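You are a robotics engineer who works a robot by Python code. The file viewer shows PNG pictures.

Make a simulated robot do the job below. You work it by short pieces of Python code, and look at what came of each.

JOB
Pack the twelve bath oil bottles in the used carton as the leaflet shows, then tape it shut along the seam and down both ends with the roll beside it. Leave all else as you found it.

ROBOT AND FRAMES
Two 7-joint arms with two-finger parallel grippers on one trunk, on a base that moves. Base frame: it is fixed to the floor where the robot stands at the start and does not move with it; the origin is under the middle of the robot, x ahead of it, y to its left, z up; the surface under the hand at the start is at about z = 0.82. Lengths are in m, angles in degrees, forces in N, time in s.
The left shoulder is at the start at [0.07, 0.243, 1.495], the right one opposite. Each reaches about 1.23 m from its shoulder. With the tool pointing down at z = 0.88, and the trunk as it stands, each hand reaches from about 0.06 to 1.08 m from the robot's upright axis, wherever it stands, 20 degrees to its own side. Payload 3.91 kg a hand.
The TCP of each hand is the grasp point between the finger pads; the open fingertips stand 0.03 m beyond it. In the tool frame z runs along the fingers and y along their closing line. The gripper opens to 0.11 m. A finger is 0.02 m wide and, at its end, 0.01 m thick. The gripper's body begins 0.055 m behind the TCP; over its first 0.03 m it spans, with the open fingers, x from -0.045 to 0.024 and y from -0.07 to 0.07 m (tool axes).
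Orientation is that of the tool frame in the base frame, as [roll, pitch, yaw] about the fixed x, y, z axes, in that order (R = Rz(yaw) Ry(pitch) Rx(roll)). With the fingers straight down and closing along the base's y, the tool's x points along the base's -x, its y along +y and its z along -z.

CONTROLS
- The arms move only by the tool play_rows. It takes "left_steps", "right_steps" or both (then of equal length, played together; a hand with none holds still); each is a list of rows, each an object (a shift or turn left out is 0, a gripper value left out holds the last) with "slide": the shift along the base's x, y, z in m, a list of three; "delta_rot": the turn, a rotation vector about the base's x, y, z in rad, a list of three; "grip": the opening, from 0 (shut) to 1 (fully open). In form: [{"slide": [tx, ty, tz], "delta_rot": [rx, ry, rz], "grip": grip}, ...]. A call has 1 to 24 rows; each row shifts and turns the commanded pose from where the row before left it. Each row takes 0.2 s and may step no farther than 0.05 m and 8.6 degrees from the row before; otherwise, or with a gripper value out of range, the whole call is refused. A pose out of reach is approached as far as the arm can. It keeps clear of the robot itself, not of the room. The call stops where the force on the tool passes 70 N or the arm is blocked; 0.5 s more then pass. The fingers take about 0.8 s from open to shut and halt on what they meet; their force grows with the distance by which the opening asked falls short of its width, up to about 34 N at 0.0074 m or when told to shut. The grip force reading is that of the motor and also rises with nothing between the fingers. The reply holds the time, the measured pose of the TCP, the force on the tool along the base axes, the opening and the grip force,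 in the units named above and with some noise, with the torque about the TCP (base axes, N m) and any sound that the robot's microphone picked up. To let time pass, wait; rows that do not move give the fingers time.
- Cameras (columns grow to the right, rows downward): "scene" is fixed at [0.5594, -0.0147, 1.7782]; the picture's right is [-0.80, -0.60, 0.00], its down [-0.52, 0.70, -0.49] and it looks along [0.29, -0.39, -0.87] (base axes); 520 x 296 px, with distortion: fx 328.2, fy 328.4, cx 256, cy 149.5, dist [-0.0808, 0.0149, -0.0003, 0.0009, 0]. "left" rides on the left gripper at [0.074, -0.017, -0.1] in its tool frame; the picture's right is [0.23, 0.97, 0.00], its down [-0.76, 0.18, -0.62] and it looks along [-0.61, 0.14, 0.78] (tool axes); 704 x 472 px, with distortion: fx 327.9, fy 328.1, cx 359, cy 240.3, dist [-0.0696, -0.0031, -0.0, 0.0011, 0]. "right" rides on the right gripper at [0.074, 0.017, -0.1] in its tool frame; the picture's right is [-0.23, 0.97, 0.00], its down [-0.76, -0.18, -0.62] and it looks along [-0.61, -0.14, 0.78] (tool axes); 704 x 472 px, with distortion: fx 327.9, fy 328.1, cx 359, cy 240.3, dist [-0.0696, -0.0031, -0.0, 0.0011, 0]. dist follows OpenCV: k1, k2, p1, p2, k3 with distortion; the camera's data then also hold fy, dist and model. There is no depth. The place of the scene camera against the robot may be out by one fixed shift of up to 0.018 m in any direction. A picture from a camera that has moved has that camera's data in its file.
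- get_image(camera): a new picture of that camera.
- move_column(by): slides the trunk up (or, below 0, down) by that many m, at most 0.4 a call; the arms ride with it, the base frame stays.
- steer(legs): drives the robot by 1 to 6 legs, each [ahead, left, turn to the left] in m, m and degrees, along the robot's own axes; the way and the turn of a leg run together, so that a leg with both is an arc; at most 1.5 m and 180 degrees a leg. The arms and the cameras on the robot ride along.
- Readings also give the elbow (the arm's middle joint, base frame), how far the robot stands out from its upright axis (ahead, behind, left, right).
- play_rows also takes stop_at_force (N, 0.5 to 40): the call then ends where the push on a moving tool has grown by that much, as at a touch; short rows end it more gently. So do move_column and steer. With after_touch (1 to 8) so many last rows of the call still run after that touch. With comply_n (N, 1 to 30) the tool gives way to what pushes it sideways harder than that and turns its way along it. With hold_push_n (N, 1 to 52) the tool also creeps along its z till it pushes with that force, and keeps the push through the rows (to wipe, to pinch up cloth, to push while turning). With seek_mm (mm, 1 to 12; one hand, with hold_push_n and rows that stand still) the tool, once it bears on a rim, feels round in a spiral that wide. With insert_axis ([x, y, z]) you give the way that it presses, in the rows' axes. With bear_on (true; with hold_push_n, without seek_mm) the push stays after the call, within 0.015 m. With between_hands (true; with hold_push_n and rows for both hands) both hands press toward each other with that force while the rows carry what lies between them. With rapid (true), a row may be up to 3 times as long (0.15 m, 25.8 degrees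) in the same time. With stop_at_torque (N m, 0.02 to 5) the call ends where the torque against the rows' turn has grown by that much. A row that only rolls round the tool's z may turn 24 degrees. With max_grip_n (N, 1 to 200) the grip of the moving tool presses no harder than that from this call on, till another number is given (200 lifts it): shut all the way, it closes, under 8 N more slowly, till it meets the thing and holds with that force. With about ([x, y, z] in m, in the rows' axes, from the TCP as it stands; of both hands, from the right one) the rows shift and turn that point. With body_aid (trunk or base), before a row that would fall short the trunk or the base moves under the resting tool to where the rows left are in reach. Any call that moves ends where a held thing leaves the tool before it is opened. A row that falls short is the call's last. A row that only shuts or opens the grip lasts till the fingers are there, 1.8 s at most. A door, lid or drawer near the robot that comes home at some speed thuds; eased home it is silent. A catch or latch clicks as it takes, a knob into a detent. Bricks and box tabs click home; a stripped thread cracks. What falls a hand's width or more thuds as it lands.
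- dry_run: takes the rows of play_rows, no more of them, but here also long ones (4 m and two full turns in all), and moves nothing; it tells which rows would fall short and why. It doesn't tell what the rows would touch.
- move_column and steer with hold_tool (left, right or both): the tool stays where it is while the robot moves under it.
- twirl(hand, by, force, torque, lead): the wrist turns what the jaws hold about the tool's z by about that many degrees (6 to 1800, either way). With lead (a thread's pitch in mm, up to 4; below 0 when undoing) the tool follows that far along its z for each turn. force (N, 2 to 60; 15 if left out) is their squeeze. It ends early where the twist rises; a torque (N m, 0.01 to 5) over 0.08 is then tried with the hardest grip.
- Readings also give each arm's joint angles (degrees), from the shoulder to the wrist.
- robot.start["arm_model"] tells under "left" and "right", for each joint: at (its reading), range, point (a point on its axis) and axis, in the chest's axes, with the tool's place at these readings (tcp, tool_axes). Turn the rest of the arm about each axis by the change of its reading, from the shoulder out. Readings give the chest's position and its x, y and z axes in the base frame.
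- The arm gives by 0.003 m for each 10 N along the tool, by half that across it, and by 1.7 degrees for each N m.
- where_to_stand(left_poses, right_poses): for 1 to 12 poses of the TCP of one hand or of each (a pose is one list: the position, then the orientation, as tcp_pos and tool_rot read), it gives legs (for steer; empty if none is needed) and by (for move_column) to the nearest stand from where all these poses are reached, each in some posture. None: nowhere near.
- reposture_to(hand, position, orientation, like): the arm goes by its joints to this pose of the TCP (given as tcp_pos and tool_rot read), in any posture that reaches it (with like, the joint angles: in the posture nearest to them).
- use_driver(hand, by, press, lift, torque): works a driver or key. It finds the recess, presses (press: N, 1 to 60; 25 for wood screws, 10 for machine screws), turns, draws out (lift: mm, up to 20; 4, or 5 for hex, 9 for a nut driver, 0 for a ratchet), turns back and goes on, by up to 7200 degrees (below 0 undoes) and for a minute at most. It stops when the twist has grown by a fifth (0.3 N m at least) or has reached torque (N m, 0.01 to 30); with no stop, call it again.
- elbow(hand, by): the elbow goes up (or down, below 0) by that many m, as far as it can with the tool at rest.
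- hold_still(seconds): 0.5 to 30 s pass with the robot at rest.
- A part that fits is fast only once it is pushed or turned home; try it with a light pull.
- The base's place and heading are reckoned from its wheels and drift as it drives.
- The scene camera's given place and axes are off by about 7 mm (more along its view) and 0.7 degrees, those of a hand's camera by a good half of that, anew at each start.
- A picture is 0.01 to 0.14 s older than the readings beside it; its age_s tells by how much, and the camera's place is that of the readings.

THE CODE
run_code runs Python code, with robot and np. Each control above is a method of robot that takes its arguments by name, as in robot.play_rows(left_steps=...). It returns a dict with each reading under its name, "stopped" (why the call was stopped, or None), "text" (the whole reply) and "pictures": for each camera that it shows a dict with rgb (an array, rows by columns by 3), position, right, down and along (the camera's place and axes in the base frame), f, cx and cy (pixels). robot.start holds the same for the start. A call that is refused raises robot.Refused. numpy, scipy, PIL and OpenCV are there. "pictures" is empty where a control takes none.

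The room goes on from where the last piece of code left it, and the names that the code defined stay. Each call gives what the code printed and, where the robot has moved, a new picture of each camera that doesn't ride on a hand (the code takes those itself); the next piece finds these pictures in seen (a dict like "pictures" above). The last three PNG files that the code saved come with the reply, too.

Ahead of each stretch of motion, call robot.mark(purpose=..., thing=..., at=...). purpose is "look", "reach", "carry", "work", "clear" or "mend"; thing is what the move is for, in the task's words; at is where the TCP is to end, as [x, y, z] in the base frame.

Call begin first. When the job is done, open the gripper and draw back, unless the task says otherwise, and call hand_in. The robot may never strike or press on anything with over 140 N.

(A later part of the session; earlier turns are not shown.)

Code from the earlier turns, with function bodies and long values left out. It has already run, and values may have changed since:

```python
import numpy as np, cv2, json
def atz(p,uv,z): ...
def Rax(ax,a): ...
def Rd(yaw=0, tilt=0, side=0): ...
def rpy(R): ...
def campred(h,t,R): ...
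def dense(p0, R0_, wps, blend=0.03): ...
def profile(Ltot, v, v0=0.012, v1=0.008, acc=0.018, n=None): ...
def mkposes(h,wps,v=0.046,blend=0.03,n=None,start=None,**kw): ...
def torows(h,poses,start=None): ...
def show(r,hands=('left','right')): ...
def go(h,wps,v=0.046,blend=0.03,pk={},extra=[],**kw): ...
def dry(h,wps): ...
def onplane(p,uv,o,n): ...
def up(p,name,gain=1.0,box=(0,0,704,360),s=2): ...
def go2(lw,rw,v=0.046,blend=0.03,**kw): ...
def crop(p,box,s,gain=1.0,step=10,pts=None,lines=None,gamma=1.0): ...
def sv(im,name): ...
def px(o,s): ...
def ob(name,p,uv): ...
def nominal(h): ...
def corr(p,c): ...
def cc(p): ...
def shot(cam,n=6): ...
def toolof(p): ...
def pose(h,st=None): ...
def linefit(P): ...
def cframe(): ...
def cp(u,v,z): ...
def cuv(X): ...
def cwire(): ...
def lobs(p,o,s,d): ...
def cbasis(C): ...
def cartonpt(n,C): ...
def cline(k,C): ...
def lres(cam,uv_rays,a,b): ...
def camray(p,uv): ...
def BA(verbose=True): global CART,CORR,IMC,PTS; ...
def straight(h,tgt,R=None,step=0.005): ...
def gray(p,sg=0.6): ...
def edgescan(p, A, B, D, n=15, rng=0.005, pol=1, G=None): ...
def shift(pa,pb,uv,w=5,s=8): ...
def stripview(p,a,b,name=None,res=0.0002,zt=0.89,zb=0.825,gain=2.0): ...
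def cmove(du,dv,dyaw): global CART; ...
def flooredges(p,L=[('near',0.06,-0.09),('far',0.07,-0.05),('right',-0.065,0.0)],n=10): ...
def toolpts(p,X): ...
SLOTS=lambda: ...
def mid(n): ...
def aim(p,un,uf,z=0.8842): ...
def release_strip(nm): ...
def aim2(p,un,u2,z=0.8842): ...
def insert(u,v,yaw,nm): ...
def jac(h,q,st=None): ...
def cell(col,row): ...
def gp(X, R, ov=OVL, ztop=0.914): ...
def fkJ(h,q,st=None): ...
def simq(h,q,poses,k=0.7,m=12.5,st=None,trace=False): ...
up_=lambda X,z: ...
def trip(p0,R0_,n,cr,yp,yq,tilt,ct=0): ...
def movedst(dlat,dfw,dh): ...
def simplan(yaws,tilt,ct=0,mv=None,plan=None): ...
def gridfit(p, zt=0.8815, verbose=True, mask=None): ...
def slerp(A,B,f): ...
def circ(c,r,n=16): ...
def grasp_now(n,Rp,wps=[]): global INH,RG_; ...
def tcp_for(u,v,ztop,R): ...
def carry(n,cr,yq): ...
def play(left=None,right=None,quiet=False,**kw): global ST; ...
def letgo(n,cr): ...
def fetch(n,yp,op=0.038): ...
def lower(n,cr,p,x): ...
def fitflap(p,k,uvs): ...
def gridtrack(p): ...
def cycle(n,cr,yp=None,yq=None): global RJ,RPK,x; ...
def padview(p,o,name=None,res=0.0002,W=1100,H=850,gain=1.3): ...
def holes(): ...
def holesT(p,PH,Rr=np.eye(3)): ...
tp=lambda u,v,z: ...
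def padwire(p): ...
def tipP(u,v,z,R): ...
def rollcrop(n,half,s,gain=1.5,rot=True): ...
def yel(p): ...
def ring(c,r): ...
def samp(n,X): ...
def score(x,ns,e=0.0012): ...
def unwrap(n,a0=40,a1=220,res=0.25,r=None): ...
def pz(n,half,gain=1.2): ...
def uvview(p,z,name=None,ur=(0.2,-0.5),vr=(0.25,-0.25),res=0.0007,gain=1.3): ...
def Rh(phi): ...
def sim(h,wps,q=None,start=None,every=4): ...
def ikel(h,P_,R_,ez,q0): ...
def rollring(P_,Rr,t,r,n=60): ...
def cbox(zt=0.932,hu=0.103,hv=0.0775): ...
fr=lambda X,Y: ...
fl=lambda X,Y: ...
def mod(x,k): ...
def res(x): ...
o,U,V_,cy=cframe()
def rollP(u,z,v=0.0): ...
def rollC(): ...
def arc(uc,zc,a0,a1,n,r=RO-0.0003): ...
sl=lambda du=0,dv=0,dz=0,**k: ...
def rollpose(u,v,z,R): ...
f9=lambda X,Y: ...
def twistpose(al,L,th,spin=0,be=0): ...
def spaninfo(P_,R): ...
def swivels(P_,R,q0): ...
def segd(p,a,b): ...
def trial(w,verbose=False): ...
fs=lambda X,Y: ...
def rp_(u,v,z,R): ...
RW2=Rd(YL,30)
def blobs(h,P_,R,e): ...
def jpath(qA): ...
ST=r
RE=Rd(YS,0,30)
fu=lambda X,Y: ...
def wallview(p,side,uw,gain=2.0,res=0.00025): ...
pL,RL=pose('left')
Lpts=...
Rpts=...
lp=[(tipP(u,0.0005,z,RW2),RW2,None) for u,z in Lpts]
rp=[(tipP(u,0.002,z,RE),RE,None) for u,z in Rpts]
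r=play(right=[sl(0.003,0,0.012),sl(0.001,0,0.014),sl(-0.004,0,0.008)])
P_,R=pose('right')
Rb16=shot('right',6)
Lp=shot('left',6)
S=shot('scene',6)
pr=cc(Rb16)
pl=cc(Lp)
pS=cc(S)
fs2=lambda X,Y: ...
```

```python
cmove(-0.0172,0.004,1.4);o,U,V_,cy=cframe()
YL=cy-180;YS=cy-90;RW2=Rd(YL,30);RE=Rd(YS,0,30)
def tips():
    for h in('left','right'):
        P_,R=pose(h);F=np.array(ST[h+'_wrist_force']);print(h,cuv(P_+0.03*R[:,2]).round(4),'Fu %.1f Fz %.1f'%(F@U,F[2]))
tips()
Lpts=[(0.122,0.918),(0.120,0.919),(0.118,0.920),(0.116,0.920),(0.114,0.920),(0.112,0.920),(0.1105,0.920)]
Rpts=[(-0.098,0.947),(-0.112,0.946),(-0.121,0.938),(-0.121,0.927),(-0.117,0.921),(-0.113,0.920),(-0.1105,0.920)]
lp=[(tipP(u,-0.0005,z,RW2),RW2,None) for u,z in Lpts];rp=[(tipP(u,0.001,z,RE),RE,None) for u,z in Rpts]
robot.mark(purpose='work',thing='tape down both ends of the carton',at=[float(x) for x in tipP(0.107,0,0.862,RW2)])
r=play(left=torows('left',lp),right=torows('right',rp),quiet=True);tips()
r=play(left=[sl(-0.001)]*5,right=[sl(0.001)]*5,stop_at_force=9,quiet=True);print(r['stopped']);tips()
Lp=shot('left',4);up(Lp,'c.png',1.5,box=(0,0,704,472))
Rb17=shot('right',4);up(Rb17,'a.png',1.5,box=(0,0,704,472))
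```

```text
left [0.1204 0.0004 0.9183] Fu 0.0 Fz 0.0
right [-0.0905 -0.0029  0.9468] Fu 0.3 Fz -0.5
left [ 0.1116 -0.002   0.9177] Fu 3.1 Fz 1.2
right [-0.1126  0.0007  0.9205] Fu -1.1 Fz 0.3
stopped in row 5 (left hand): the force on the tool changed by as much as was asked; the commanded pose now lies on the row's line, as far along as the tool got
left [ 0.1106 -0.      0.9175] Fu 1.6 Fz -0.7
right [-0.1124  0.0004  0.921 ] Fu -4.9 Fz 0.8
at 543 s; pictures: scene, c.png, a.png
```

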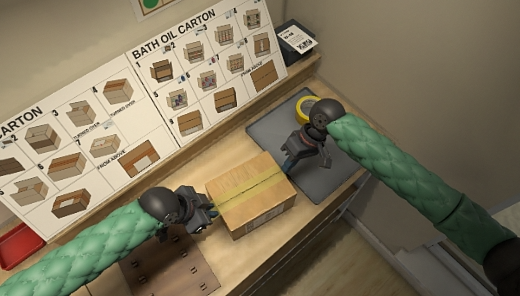

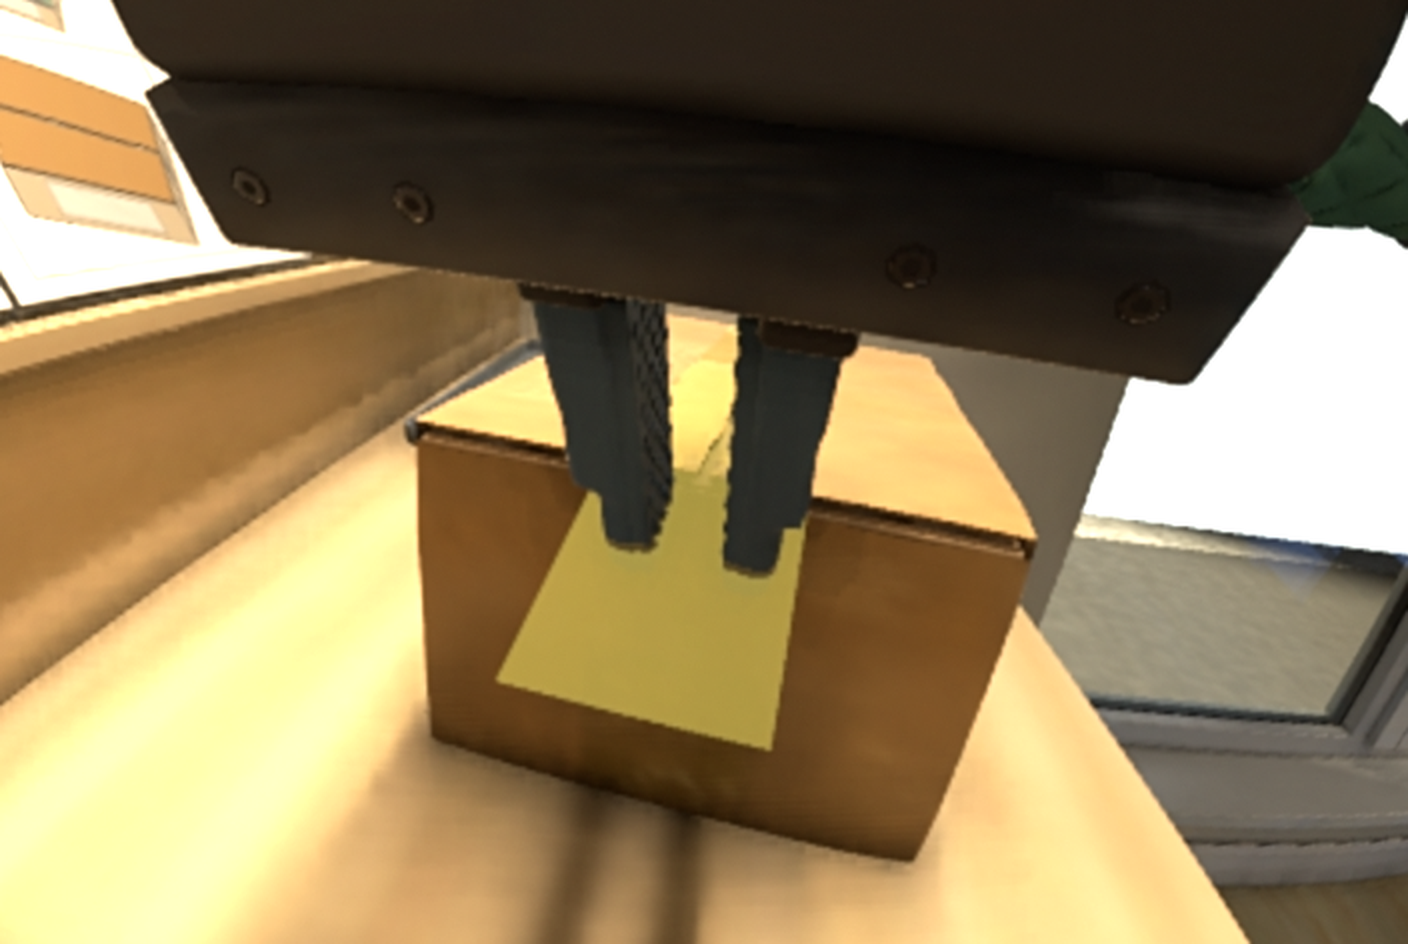

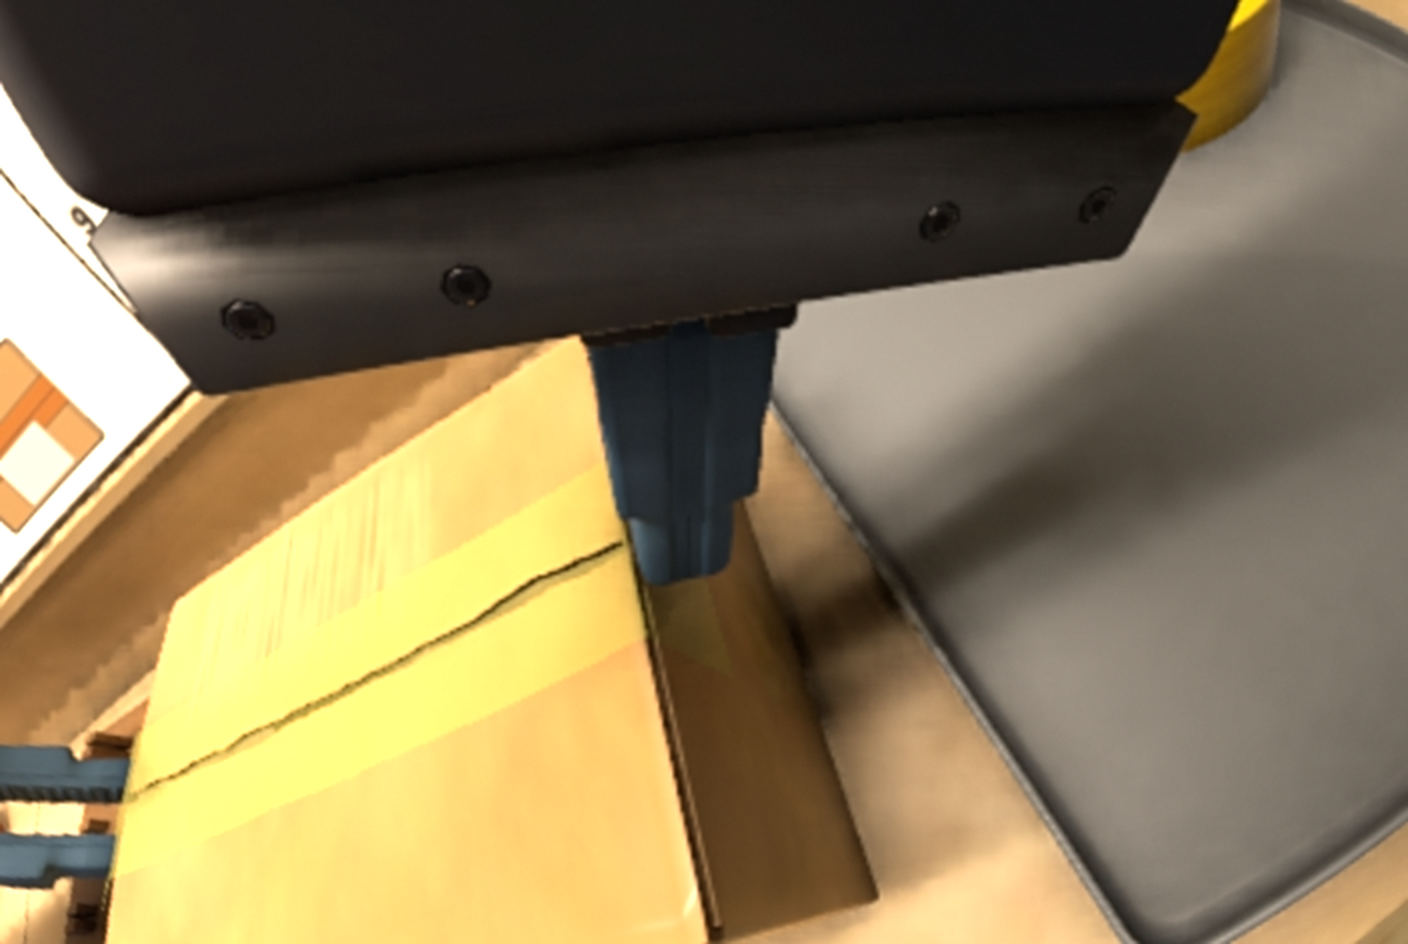

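```python
r=play(left=[sl(-0.0022,0,0.002),{}]+[sl(0,0,-0.005)]*5,right=[sl(0.0015),{}]+[sl(0,0,-0.005)]*5,stop_at_force=25,quiet=True);print(r['stopped']);tips()
Lp=shot('left',4);up(Lp,'c.png',1.5,box=(0,0,704,472))
```

```text
None
left [ 0.1101 -0.0003  0.8949] Fu 5.5 Fz -0.1
right [-0.1109  0.0015  0.8978] Fu -6.1 Fz 7.5
at 545 s; pictures: scene, c.png
```

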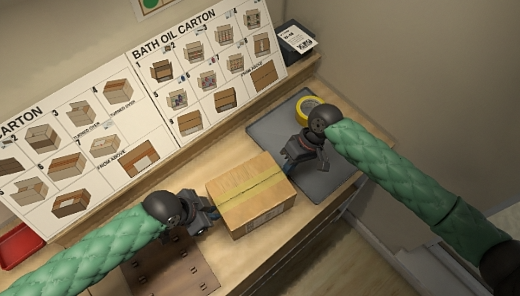

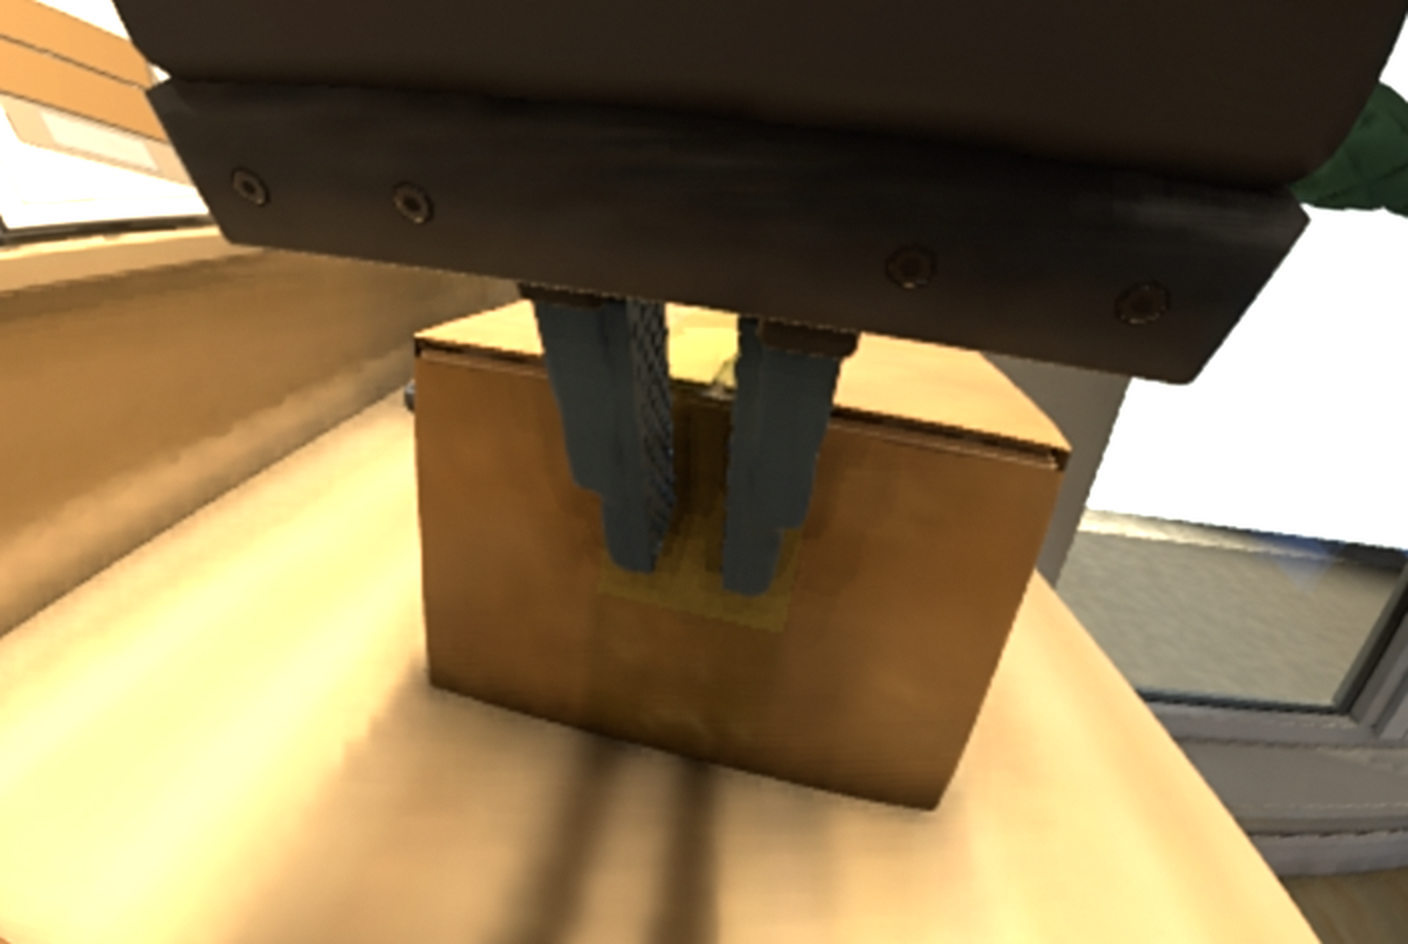

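```python
pl=cc(Lp);print(cuv(onplane(pl,[fu(598,590),fu(783,630)],cp(0.1025,0,0),U)).round(4))
r=play(left=[sl(-0.0014)]+[sl(0,0,-0.005)]*6+[sl(0,0,-0.003)],right=[sl(0.0014)]+[sl(0,0,-0.005)]*6+[sl(0,0,-0.003)],stop_at_force=25,quiet=True);print(r['stopped']);tips()
Lp=shot('left',6);up(Lp,'c.png',1.7,box=(0,0,704,472))
Rb18=shot('right',6);up(Rb18,'a.png',1.7,box=(0,0,704,472))
```

```text
[[ 0.1025  0.0242  0.872 ]
 [ 0.1025 -0.0237  0.8723]]
None
left [ 0.1101 -0.0009  0.8621] Fu 10.2 Fz -0.7
right [-0.1108  0.0023  0.8659] Fu -10.1 Fz 10.4
at 547 s; pictures: scene, c.png, a.png
```

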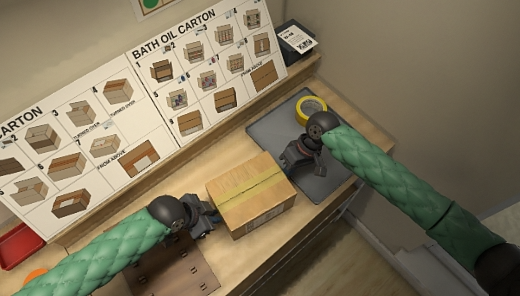

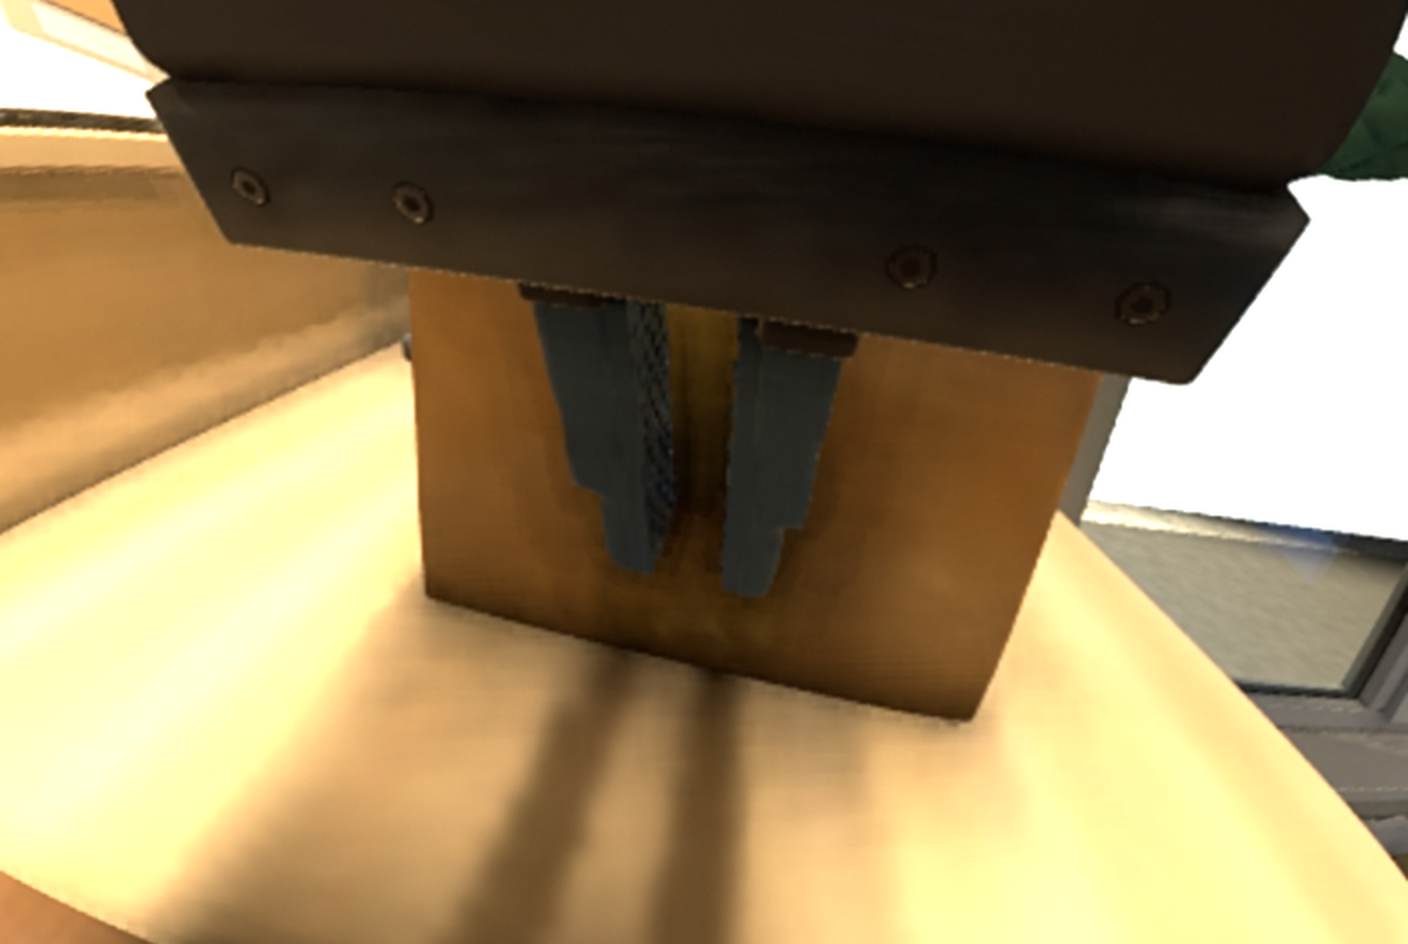

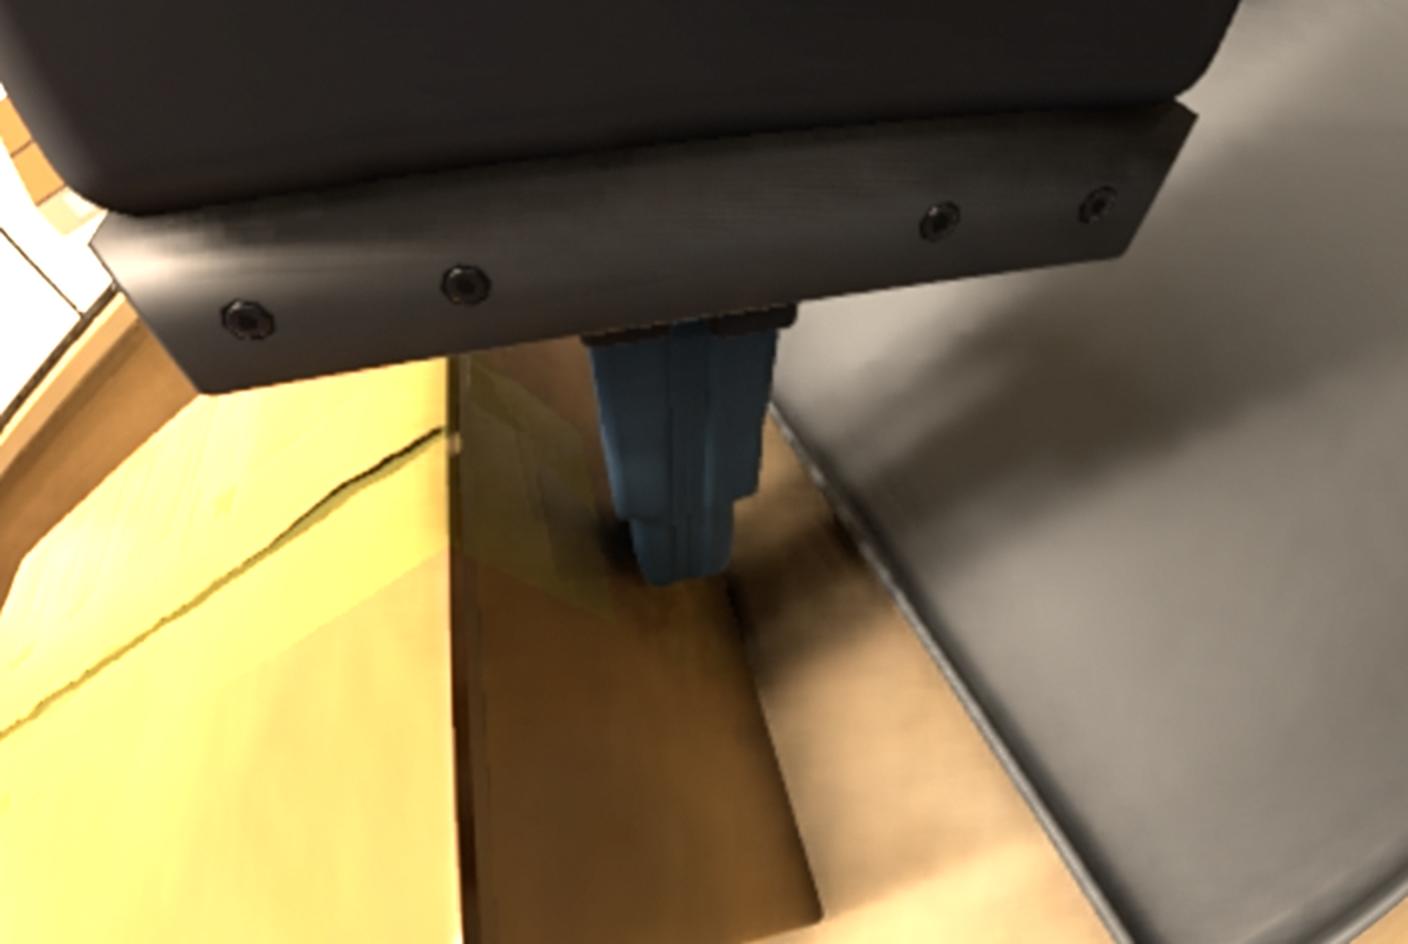

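```python
lw=[(tipP(0.128,0,0.872,RW2),RW2,0.03),(tipP(0.16,0,0.925,RW2),RW2,0.11)]
rw=[(tipP(-0.135,0.002,0.877,RE),RE,0.0),(tipP(-0.19,0,0.945,RE),RE,0.11)]
robot.mark(purpose='clear',thing='carton',at=[float(x) for x in lw[-1][0]])
r=go2(lw,rw,v=0.03)
Lp=shot('left',8);Rb19=shot('right',8)
up(Lp,'c.png',1.5,box=(0,0,704,472));up(Rb19,'a.png',1.5,box=(0,0,704,472))
sv(np.hstack([wallview(cc(Lp),1,0.1025,1.8),wallview(cc(Rb19),-1,-0.1030,2.0)]),'b.png')
```

```text
t 549.3 stopped: None
  left [0.8302, -0.1177, 0.9513] [179.9, 30.6, 68.3] F [-0.8, 0.2, 0.2] T [0.01, 0.01, 0.02] w 0.1101 0.1 q [56.8, 38.5, -88.7, 101.7, 69.8, -47.2, -19.8] elb [0.8809, 0.4589, 1.2542] lat 0.644
  right [0.6935, -0.4687, 0.9648] [149.8, 0.3, 158.5] F [-0.1, -0.1, 0.1] T [-0.01, 0.02, 0.0] w 0.1102 0.1 q [24.5, 41.0, -28.1, 88.5, 75.7, -87.2, 11.0] elb [0.1621, -0.4345, 1.1255] lat -0.387
   ["left joints allow a turn about the tool's z of: [160.0, -240.0]", "right joints allow a turn about the tool's z of: [180.0, -180.0]", 'stops so far: 1']
at 549 s; pictures: scene, c.png, a.png, b.png
```

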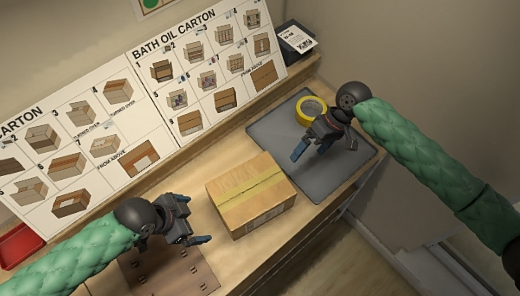

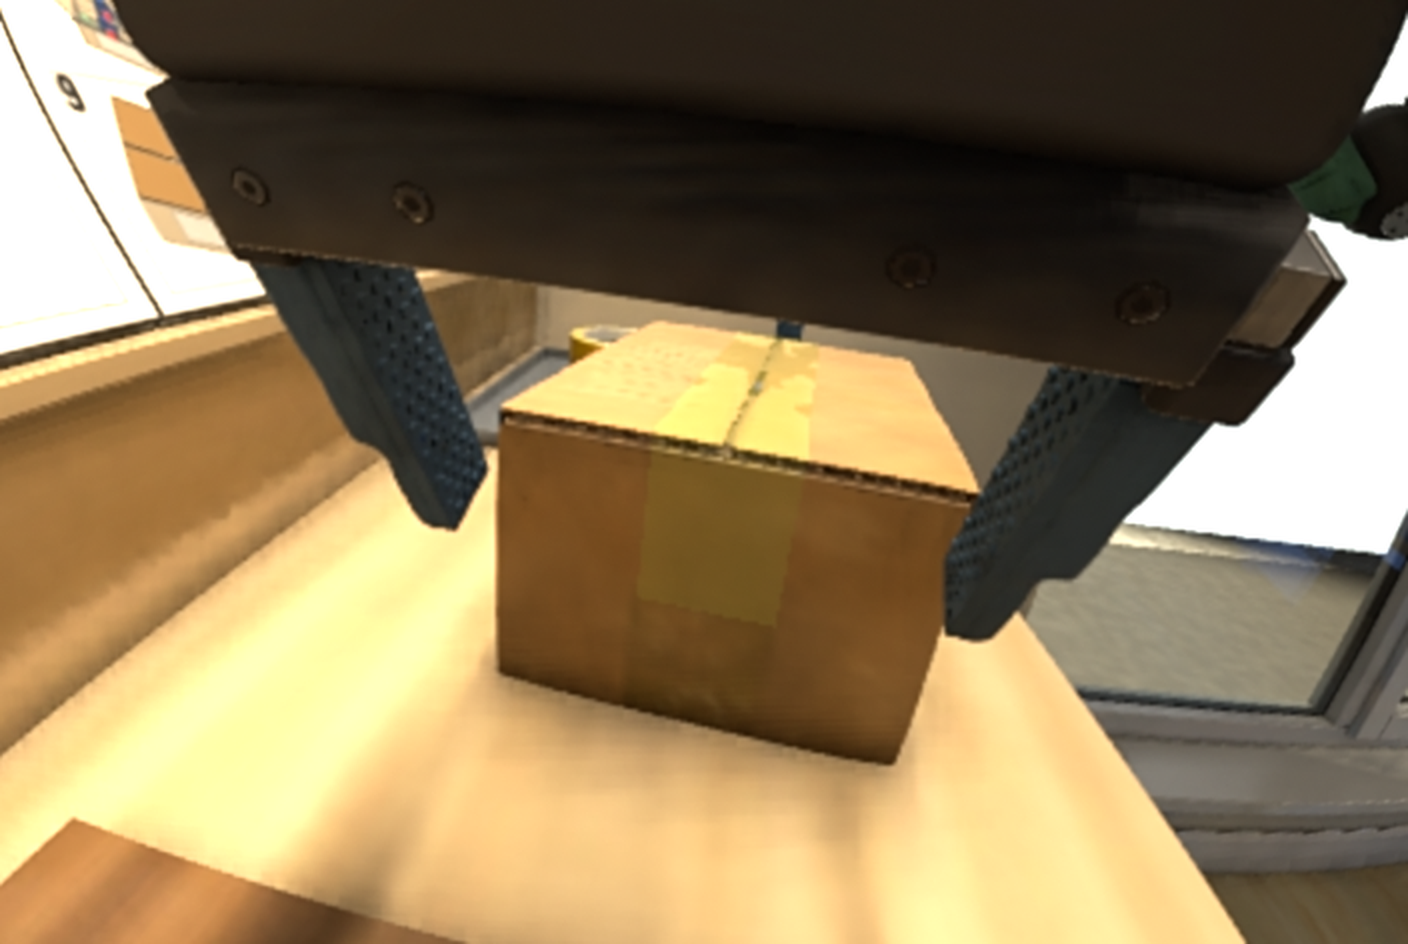

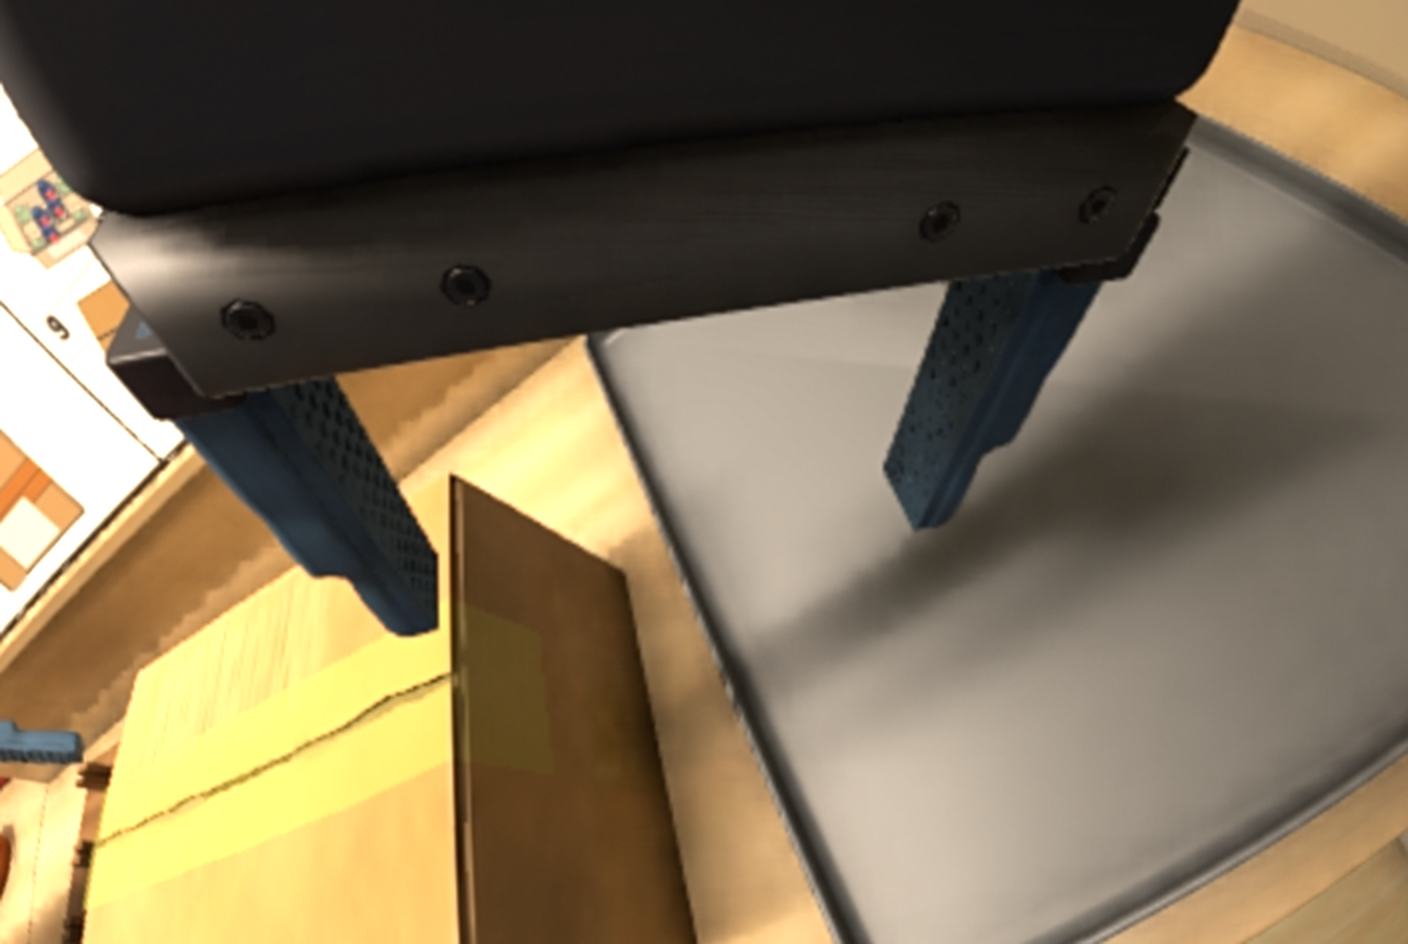

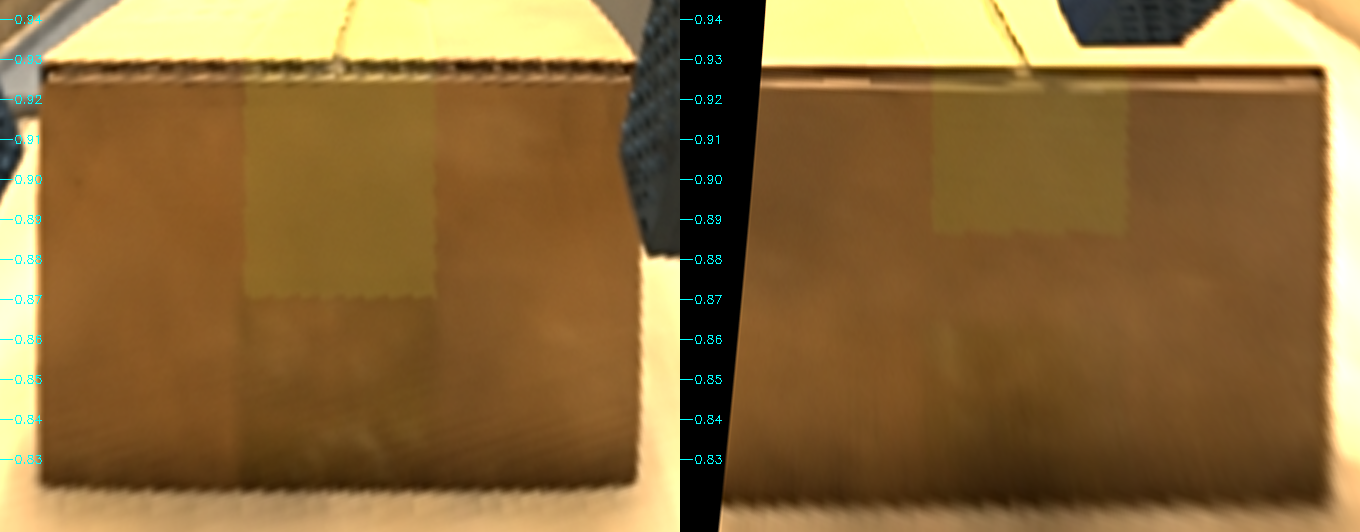

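```python
pL,RL=pose('left');pR,RR_=pose('right')
lw=[(pL+0.06*U-0.05*V_+[0,0,0.13],Rd(YL,20))];rw=[(pR-0.02*U-0.07*V_+[0,0,0.12],Rd(YS,0,15))]
sim('right',rw,every=50);sim('left',lw,every=50)
robot.mark(purpose='clear',thing='carton',at=[float(x) for x in lw[-1][0]])
r=go2(lw,rw)
S=shot('scene',8)
sv(crop(S,(0,0,520,296),2.7,1.0,step=0),'a.png')
p0_=dict(robot.start['pictures']['scene']);p0_['avg']=p0_['rgb'].astype(np.float32)
sv(crop(p0_,(0,0,520,296),2.7,1.0,step=0),'b.png')
sv(crop(S,(190,75,345,255),6,1.0,step=0),'c.png')
```

```text
0 [ 24  42 -28  90  76 -88  12] elb [ 0.16 -0.44  1.13] lat -0.391
   5 [ 24  52 -27 107  72 -96  25] elb [ 0.1  -0.48  1.19] lat -0.445
   0 [ 57  39 -89 103  70 -49 -18] elb [0.89 0.46 1.26] lat 0.648
   6 [ 66  46 -88 118  70 -65  -8] elb [0.91 0.51 1.33] lat 0.698
t 551.3 stopped: None
  left [0.8063, -0.0449, 1.081] [-180.0, 20.4, 68.4] F [0.7, -1.0, 0.0] T [0.04, -0.04, -0.03] w 0.1101 0.1 q [65.7, 46.1, -88.7, 118.2, 70.0, -63.5, -9.0] elb [0.9056, 0.5128, 1.3335] lat 0.702
  right [0.6212, -0.461, 1.0882] [165.1, -0.3, 158.5] F [0.1, -0.8, -0.1] T [-0.01, 0.02, -0.01] w 0.1102 0.1 q [24.7, 51.6, -27.7, 107.7, 70.9, -95.9, 25.0] elb [0.104, -0.4806, 1.1939] lat -0.445
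   ["left joints allow a turn about the tool's z of: [170.0, -190.0]", "right joints allow a turn about the tool's z of: [150.0, -200.0]", 'stops so far: 1']
at 551 s; pictures: scene, a.png, b.png, c.png
```

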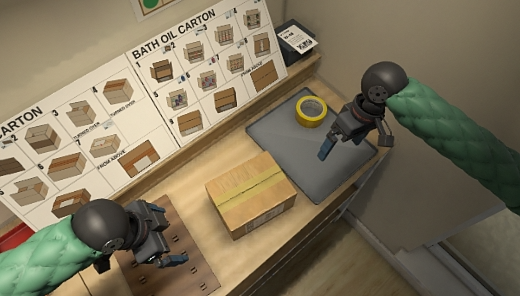

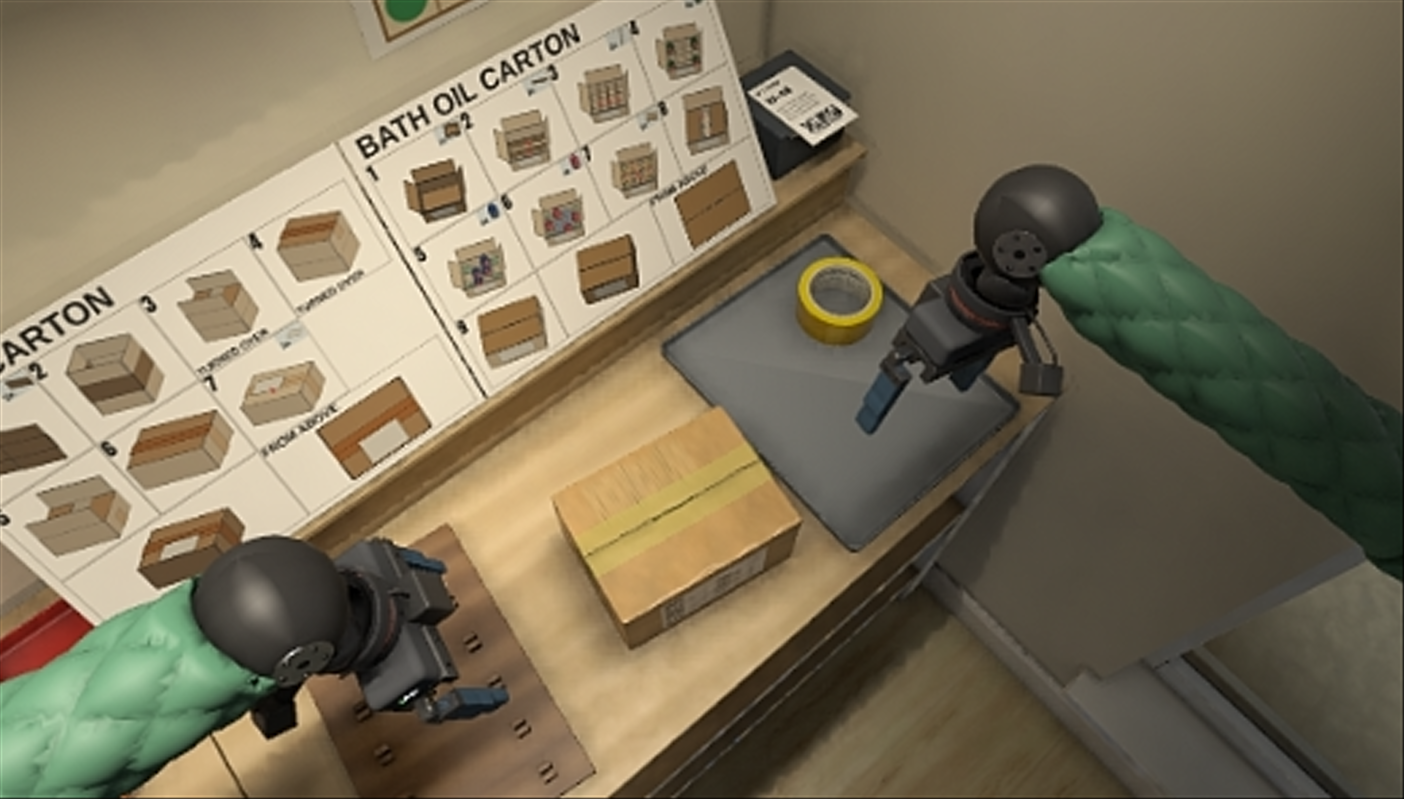

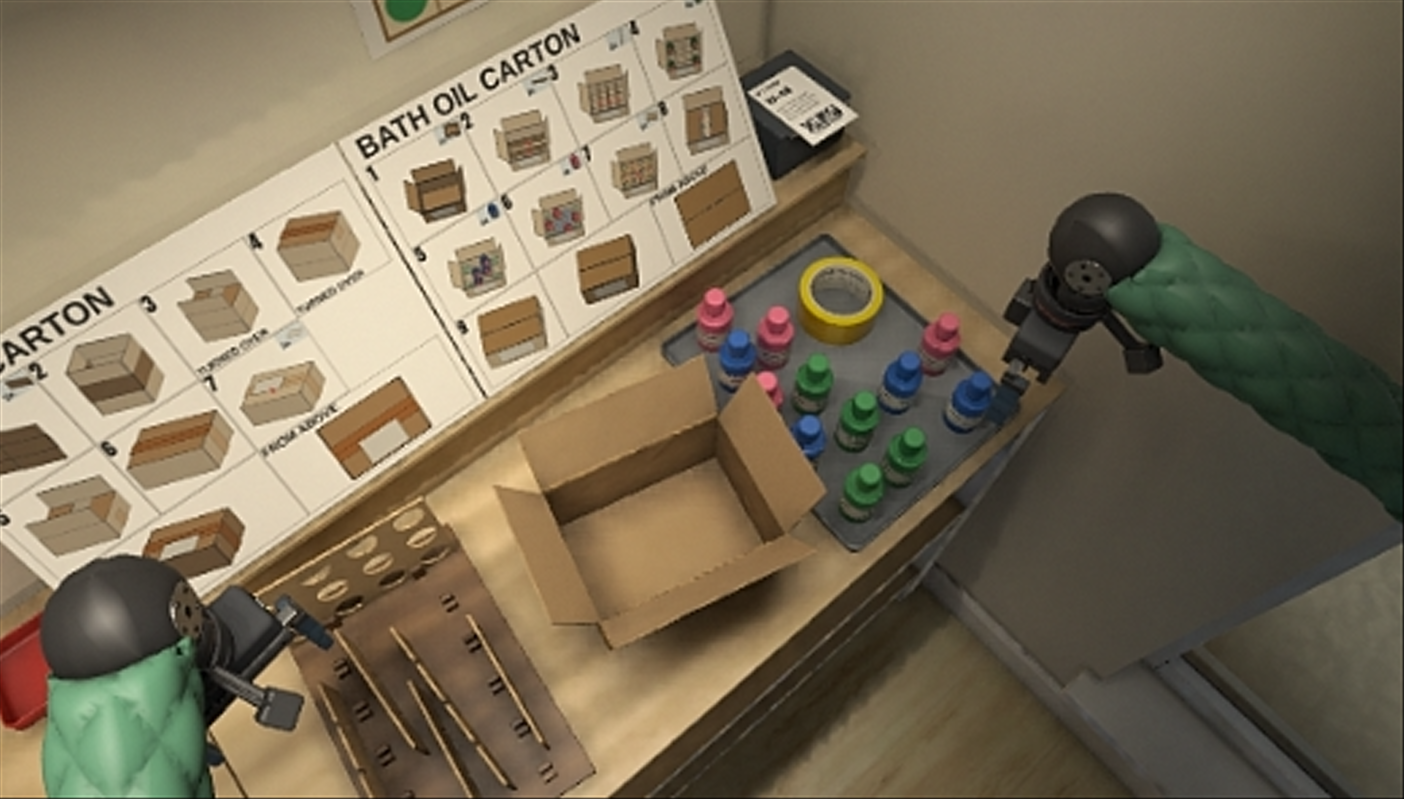

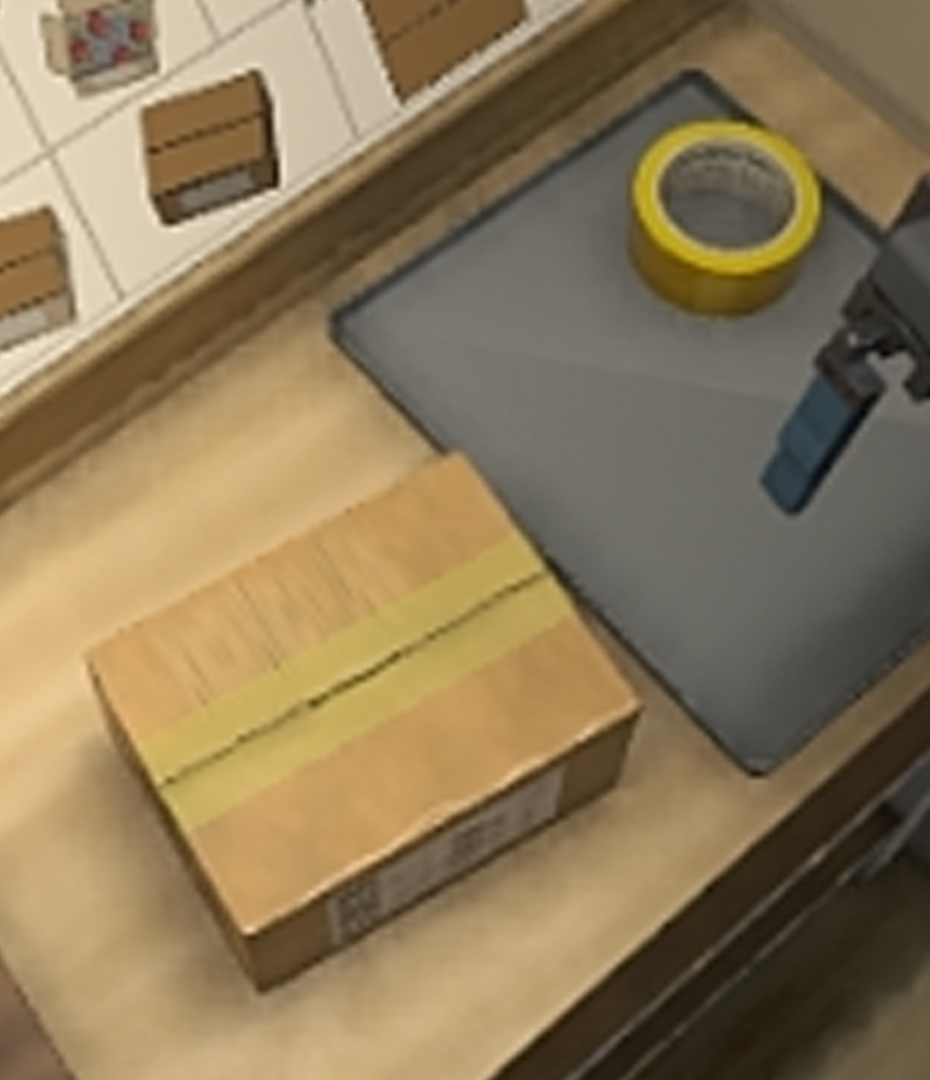

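Request:
hand_in()

```text
Handed in.
```

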